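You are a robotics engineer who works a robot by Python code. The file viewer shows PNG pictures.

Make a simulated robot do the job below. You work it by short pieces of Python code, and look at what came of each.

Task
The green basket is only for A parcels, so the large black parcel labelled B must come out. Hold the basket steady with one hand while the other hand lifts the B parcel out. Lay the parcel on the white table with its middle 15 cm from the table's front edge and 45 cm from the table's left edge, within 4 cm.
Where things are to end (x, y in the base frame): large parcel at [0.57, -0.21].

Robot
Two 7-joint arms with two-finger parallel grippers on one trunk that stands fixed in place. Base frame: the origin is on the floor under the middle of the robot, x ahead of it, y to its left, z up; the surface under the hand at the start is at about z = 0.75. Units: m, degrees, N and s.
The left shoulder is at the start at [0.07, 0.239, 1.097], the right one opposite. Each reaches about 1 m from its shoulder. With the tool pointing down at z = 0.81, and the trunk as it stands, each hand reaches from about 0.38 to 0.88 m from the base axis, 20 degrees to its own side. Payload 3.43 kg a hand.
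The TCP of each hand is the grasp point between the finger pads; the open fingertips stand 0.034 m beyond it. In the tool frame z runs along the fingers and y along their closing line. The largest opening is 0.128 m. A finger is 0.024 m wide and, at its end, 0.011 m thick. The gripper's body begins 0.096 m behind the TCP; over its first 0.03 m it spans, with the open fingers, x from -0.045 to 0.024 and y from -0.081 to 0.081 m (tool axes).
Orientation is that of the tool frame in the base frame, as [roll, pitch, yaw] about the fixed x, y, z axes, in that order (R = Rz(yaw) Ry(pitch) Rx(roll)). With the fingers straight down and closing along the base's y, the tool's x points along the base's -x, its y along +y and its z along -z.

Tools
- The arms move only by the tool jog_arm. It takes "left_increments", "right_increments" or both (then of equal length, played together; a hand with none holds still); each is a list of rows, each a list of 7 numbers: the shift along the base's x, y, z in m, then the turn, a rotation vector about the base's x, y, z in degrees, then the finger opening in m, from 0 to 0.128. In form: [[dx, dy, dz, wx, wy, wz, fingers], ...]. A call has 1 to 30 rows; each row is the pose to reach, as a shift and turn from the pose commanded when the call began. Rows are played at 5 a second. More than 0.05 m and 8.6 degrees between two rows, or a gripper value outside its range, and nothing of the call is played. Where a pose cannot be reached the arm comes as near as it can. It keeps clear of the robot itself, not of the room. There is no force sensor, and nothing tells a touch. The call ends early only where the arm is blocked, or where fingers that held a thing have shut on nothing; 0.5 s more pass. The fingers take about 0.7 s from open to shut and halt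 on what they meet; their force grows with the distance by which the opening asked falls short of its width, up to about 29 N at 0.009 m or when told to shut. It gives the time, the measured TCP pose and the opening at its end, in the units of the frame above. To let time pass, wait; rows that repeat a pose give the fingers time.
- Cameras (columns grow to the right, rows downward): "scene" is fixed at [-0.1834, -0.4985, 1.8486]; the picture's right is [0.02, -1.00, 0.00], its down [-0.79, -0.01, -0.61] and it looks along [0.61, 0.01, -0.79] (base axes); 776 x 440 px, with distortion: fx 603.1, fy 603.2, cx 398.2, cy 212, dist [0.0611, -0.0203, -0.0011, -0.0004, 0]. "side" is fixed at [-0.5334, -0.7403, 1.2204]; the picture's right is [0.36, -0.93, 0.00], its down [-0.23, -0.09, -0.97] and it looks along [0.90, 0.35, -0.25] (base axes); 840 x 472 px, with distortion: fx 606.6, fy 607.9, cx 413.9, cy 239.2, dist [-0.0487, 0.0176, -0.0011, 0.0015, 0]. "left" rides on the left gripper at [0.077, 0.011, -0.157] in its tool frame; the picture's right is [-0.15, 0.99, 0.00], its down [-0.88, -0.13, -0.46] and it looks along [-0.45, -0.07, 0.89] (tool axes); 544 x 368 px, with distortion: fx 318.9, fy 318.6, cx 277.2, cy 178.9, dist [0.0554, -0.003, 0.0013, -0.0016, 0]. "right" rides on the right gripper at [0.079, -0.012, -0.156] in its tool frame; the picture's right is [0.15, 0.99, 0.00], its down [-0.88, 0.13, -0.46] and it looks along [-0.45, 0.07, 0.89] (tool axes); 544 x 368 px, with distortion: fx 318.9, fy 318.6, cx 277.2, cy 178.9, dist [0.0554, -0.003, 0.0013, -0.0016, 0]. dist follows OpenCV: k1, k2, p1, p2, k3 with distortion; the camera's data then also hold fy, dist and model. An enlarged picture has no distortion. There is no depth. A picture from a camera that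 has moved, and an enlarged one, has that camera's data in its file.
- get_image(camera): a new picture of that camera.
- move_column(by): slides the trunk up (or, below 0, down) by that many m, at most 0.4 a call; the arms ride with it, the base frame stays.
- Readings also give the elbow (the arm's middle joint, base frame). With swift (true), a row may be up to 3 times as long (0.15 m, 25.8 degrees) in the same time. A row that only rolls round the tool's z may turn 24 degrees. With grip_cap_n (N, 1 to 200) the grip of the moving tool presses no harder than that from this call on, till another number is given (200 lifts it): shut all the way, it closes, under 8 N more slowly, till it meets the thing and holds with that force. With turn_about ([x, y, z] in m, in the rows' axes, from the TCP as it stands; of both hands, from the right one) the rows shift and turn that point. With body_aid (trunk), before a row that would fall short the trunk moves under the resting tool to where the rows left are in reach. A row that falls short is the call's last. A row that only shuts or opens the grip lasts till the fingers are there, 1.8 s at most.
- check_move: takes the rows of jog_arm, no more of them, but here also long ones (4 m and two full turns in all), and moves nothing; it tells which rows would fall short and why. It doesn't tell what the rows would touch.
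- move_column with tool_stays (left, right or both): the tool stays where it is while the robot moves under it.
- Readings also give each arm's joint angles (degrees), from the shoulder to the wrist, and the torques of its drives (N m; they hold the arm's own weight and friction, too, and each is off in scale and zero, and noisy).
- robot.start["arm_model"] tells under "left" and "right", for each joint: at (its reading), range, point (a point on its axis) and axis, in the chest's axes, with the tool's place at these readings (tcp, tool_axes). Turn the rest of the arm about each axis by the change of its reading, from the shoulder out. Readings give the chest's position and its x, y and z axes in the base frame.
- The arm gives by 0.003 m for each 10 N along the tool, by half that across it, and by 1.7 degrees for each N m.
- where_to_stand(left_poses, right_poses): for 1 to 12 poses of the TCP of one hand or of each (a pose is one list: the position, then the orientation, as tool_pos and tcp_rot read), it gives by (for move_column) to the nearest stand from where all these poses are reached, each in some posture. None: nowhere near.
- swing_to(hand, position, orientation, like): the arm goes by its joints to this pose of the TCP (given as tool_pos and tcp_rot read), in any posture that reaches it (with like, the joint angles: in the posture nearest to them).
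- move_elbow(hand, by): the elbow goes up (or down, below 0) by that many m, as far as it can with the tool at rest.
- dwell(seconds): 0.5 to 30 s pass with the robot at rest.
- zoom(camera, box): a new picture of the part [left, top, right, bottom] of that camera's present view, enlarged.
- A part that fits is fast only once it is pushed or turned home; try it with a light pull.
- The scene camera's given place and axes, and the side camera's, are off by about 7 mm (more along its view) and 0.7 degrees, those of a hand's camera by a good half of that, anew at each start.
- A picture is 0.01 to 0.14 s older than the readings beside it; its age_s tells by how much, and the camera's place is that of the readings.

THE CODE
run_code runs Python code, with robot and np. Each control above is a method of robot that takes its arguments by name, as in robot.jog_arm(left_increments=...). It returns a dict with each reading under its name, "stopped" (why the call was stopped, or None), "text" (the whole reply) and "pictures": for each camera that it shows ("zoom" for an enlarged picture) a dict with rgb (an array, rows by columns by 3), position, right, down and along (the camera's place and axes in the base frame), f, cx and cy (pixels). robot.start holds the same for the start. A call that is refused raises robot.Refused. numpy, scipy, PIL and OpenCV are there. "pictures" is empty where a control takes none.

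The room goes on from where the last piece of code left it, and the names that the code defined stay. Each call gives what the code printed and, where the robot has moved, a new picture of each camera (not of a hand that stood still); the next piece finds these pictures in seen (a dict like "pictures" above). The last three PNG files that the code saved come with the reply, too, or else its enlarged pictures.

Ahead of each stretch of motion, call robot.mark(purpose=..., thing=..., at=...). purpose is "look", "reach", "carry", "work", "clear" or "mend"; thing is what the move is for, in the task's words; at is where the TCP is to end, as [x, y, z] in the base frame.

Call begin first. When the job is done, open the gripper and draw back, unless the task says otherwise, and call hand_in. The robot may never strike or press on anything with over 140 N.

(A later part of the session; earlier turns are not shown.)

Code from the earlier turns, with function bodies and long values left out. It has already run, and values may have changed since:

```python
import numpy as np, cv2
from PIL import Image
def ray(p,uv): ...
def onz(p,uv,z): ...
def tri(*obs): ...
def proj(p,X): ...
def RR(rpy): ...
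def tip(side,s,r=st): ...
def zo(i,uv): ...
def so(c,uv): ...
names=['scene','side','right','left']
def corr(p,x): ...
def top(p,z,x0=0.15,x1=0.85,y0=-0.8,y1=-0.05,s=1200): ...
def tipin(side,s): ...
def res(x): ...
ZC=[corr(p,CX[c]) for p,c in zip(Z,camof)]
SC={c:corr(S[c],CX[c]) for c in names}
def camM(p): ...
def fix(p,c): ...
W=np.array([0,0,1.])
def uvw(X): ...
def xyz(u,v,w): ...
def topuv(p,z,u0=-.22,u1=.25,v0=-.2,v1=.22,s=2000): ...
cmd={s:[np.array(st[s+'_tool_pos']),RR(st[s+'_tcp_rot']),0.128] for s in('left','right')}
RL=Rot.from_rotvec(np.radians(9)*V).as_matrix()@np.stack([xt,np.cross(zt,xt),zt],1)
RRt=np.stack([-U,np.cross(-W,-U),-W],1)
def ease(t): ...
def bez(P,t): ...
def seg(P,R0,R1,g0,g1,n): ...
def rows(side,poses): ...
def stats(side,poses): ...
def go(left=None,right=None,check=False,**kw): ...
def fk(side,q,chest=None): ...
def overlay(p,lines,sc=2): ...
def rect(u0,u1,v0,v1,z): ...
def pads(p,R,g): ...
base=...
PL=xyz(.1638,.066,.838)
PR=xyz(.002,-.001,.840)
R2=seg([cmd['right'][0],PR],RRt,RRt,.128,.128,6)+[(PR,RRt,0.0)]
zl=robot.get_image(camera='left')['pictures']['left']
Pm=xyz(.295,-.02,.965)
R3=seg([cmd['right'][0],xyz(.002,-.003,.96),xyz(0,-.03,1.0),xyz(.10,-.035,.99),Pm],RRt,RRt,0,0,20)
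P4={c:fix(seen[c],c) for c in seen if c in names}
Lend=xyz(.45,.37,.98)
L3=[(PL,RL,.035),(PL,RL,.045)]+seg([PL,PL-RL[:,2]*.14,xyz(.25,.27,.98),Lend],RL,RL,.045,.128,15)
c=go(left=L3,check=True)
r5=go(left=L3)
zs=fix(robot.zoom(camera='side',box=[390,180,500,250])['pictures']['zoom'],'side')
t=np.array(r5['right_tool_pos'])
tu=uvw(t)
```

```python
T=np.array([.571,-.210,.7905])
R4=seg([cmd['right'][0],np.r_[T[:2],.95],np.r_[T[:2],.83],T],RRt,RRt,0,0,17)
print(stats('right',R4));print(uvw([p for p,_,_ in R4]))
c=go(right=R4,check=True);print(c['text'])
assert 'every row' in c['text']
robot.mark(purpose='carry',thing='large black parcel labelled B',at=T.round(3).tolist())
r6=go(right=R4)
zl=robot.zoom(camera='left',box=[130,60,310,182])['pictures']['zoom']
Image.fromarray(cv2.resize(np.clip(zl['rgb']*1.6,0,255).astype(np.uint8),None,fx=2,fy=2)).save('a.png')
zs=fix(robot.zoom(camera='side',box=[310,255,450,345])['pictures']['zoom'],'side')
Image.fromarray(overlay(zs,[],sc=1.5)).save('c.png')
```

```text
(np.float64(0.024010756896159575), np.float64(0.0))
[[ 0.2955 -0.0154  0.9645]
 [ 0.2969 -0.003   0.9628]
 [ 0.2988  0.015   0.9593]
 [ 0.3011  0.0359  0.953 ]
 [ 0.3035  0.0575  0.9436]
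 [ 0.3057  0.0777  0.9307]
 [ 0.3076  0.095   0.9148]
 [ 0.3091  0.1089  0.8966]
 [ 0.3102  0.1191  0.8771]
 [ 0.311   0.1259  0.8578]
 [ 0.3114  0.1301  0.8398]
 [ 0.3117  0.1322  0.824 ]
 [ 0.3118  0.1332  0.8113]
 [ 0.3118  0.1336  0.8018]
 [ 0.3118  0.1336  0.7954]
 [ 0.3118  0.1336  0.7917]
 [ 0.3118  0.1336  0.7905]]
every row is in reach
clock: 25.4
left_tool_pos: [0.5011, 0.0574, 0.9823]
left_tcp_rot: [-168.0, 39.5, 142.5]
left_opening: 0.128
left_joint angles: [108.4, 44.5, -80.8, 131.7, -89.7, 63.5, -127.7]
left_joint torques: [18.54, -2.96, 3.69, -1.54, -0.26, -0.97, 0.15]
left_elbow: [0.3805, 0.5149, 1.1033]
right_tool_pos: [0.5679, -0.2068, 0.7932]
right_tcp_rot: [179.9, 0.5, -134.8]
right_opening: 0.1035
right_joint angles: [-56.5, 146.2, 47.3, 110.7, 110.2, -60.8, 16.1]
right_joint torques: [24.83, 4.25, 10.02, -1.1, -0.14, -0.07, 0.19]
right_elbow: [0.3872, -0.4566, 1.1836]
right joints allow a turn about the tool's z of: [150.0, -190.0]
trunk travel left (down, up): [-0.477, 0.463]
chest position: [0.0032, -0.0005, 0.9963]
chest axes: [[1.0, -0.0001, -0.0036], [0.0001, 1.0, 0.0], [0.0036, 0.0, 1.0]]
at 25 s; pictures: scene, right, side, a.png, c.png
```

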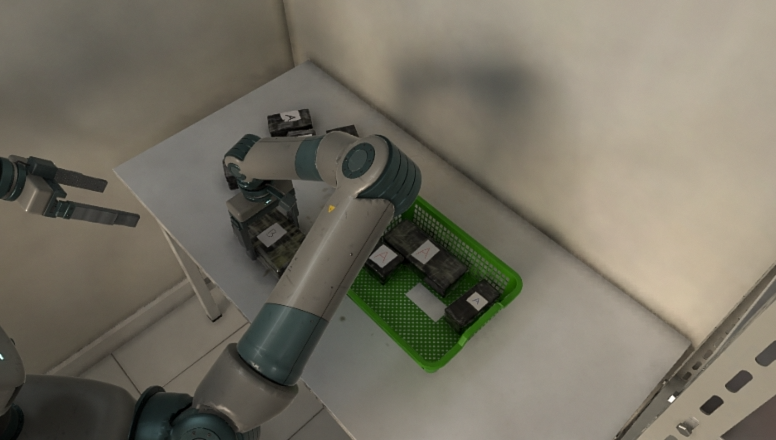

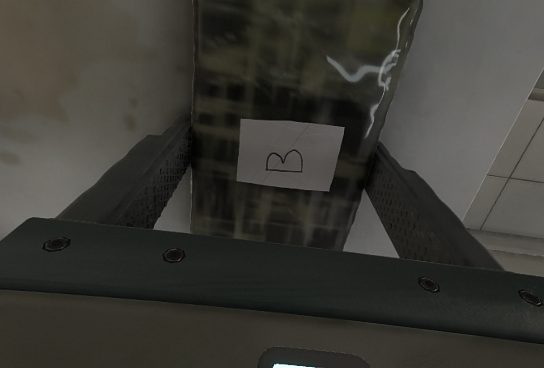

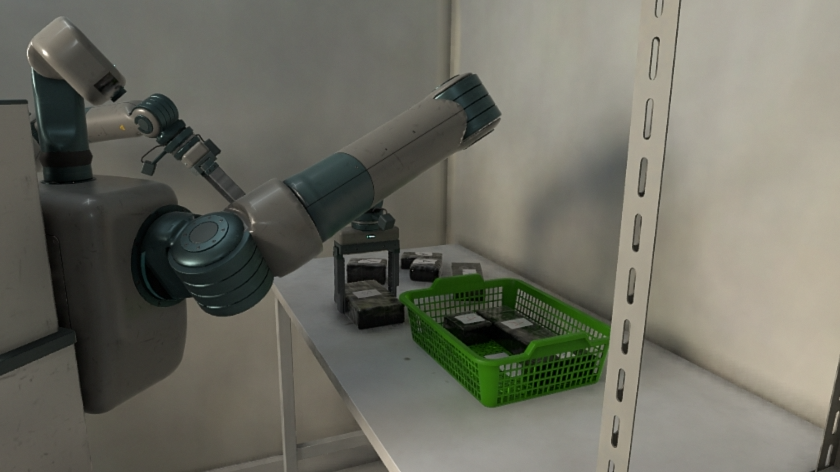

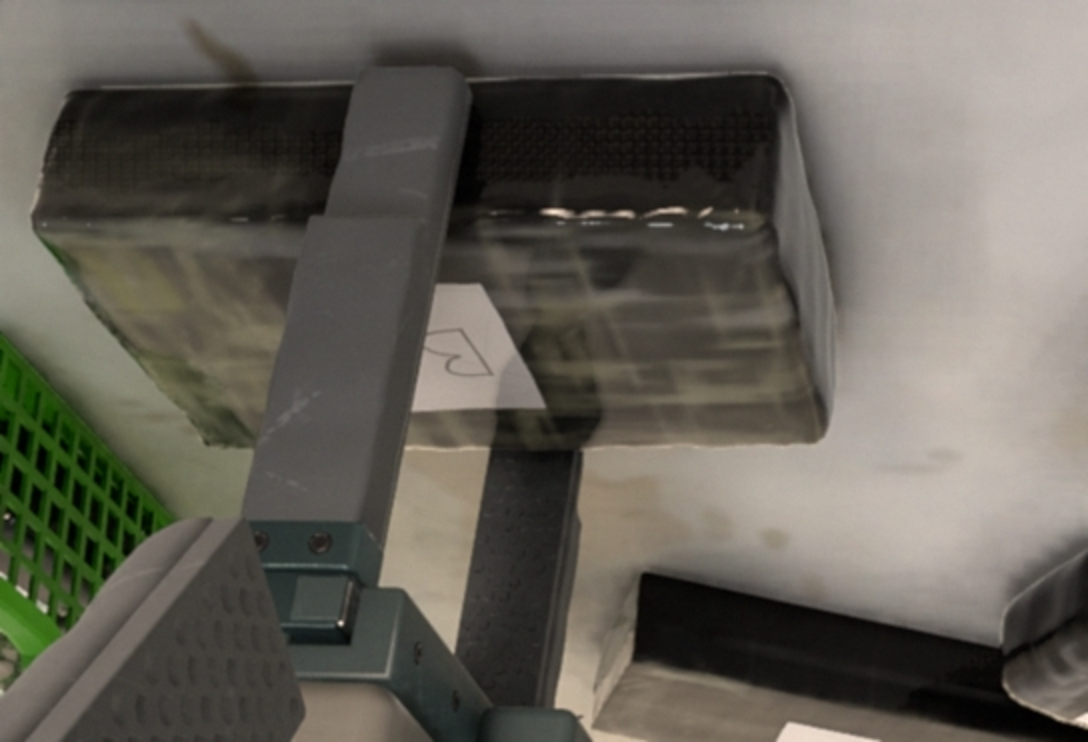

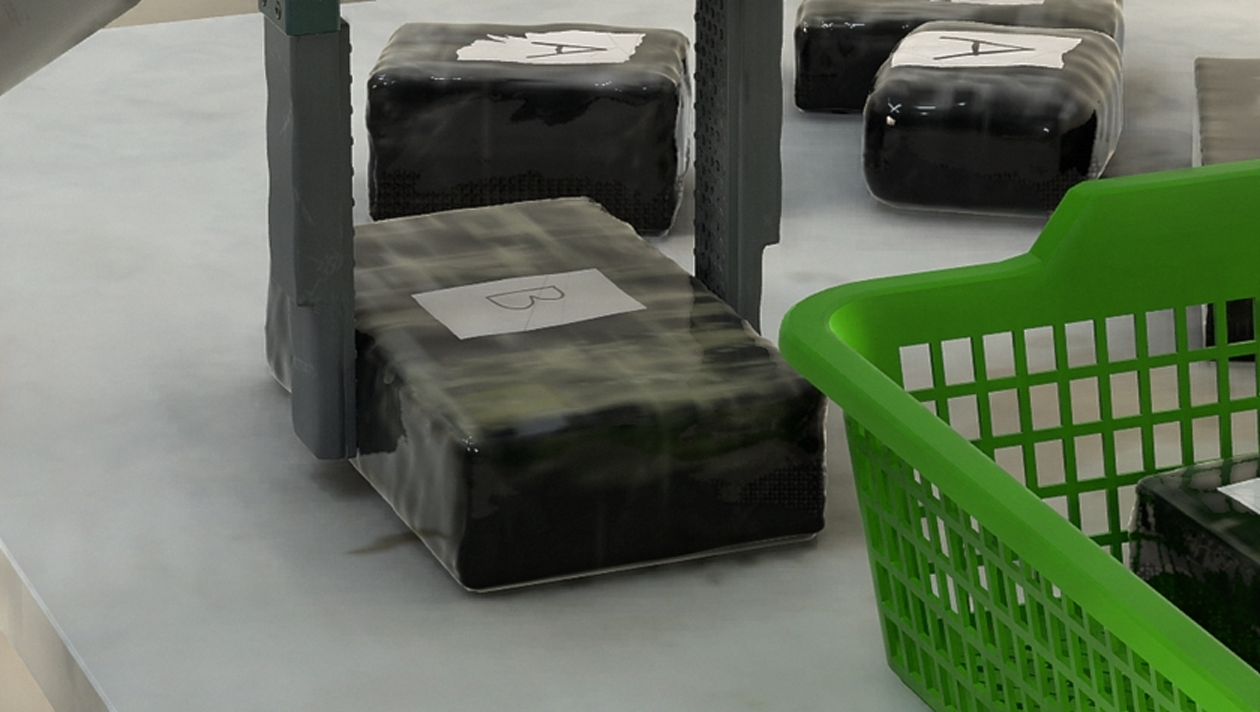

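```python
E=T+W*.17
R5=[(T,RRt,.128)]*2+seg([T,E],RRt,RRt,.128,.128,8)
c=go(right=R5,check=True);print(c['text'])
assert 'every row' in c['text']
robot.mark(purpose='clear',thing='large black parcel labelled B',at=E.round(3).tolist())
r7=go(right=R5)
F=[]
for cam,b,nm in [('scene',[200,100,540,390],'a'),('side',[310,255,450,345],'b'),('left',[130,60,310,182],'c')]:
    z=fix(robot.zoom(camera=cam,box=b)['pictures']['zoom'],cam);F.append(z)
    tu=uvw([.57,-.21,0])
    Image.fromarray(overlay(z,[(rect(tu[0]-.085,tu[0]+.085,tu[1]-.05,tu[1]+.05,.794),(255,0,0))]+base[2:],sc=1.5)).save(nm+'.png')
```

```text
every row is in reach
clock: 28.9
left_tool_pos: [0.5014, 0.0574, 0.9822]
left_tcp_rot: [-168.0, 39.5, 142.5]
left_opening: 0.128
left_joint angles: [108.4, 44.4, -80.8, 131.7, -89.6, 63.6, -127.7]
left_joint torques: [19.08, -1.92, 3.39, -1.14, -0.17, -1.0, 0.31]
left_elbow: [0.3805, 0.5149, 1.1033]
right_tool_pos: [0.5692, -0.2071, 0.9616]
right_tcp_rot: [-179.7, 0.1, -134.7]
right_opening: 0.1276
right_joint angles: [-46.1, 144.9, 57.8, 102.4, 123.0, -80.2, 9.2]
right_joint torques: [23.91, 4.1, 10.72, -1.72, 0.05, -0.02, 0.15]
right_elbow: [0.3492, -0.4631, 1.2374]
right joints allow a turn about the tool's z of: [160.0, -190.0]
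trunk travel left (down, up): [-0.477, 0.463]
chest position: [0.0035, -0.0005, 0.9958]
chest axes: [[1.0, 0.0, -0.0038], [0.0, 1.0, 0.0], [0.0038, 0.0, 1.0]]
at 29 s; pictures: scene, right, side, a.png, b.png, c.png
```

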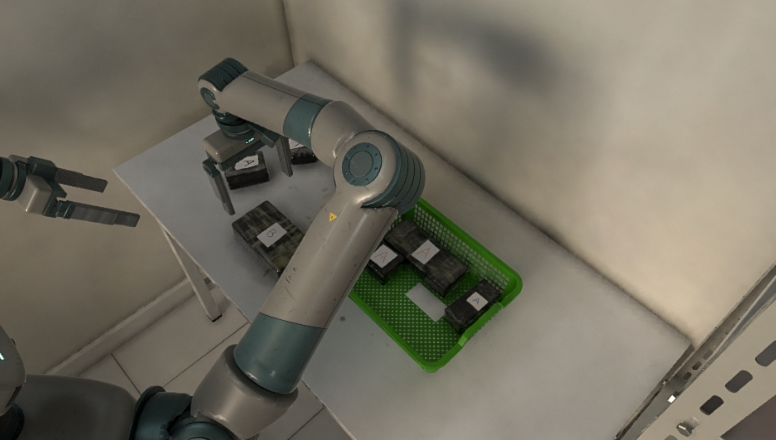

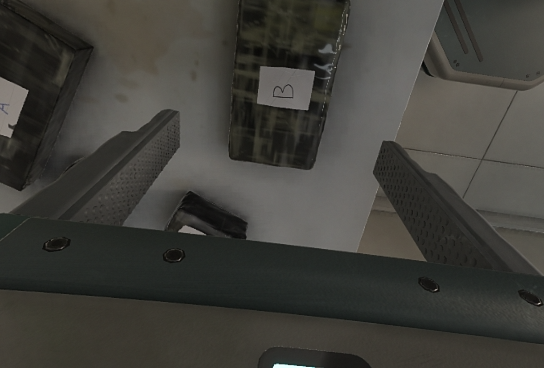

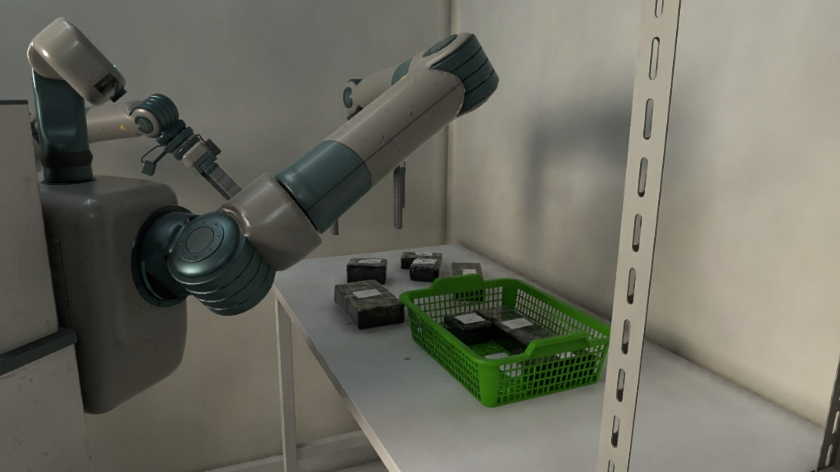

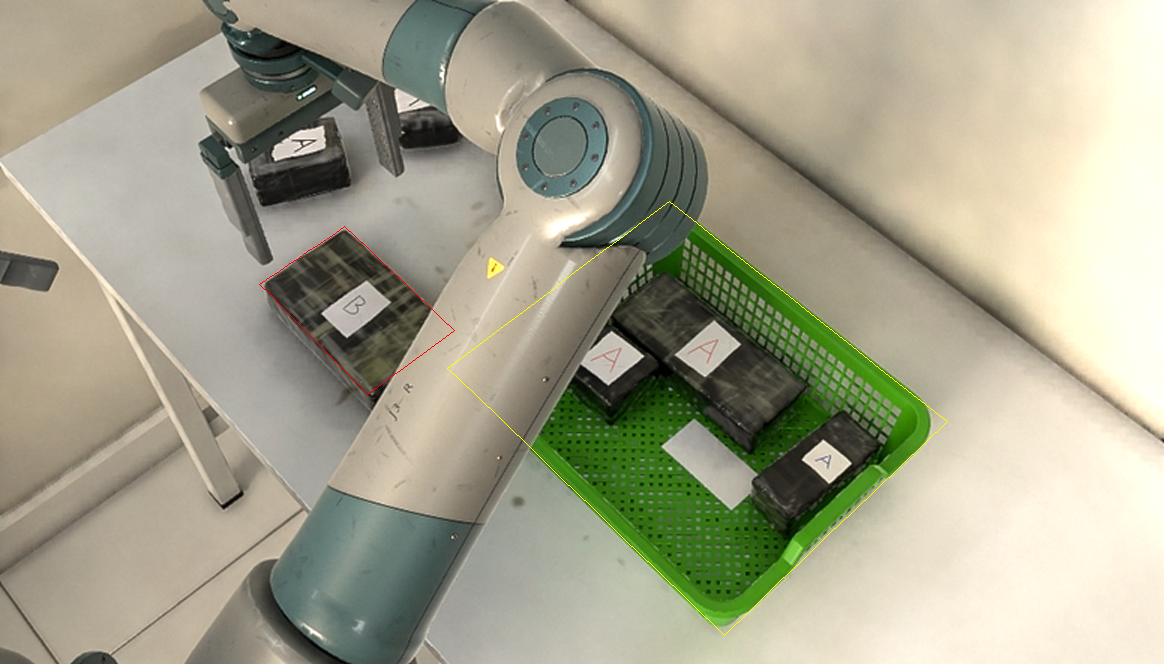

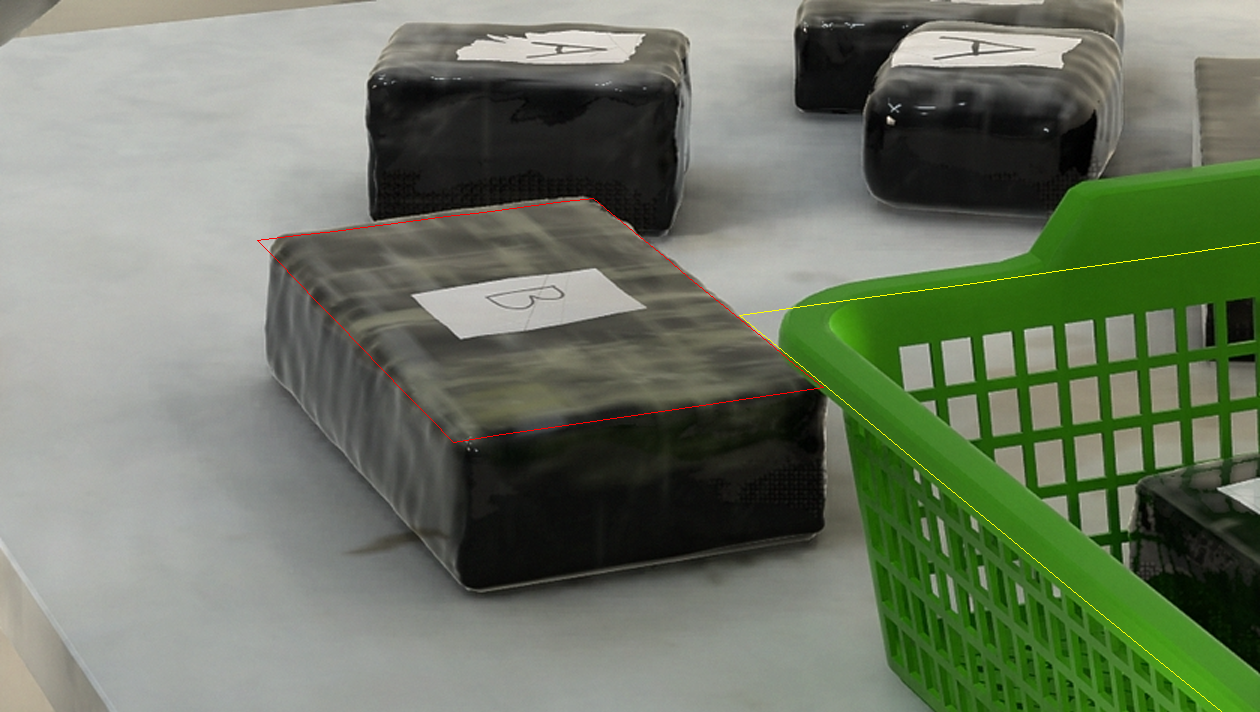

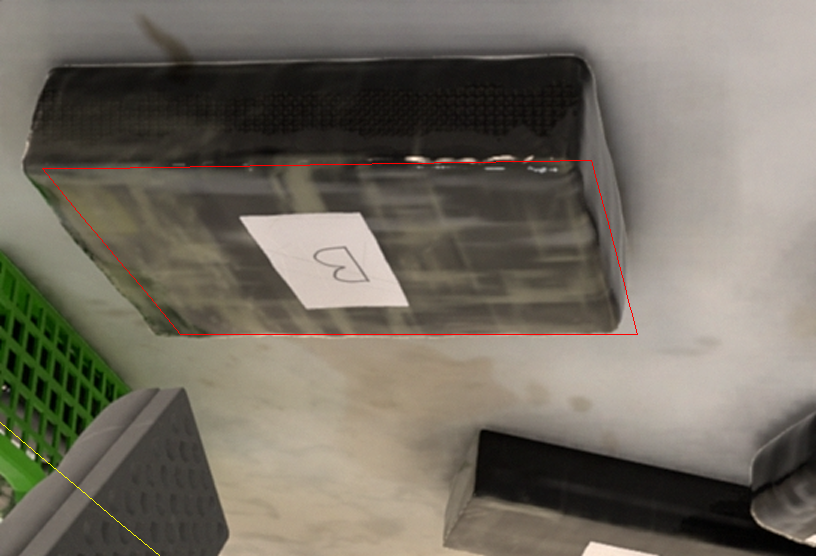

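```python
C,e=tri((F[0],(356/1.5,308/1.5)),(F[1],(529/1.5,302/1.5)),(fix(seen['right'],'right'),(285,89)))
print(C,e)
c0=onz(SC['scene'],(113,169),.752);cl=onz(SC['scene'],(310,60),.752);cf=onz(SC['scene'],(352,438),.752)
def dl(p,a,b): d=(b-a)[:2]/np.linalg.norm((b-a)[:2]);q=(p-a)[:2];return abs(d[0]*q[1]-d[1]*q[0])
print('front',dl(C,c0,cf),'left',dl(C,c0,cl))
```

```text
[ 0.566  -0.2101  0.7977] [0.0018, 0.002, 0.0036]
front 0.14530452600734015 left 0.4462517497752631
at 29 s; pictures: none, as the robot has not moved
```

Request:
hand_in()

```text
Handed in.
```

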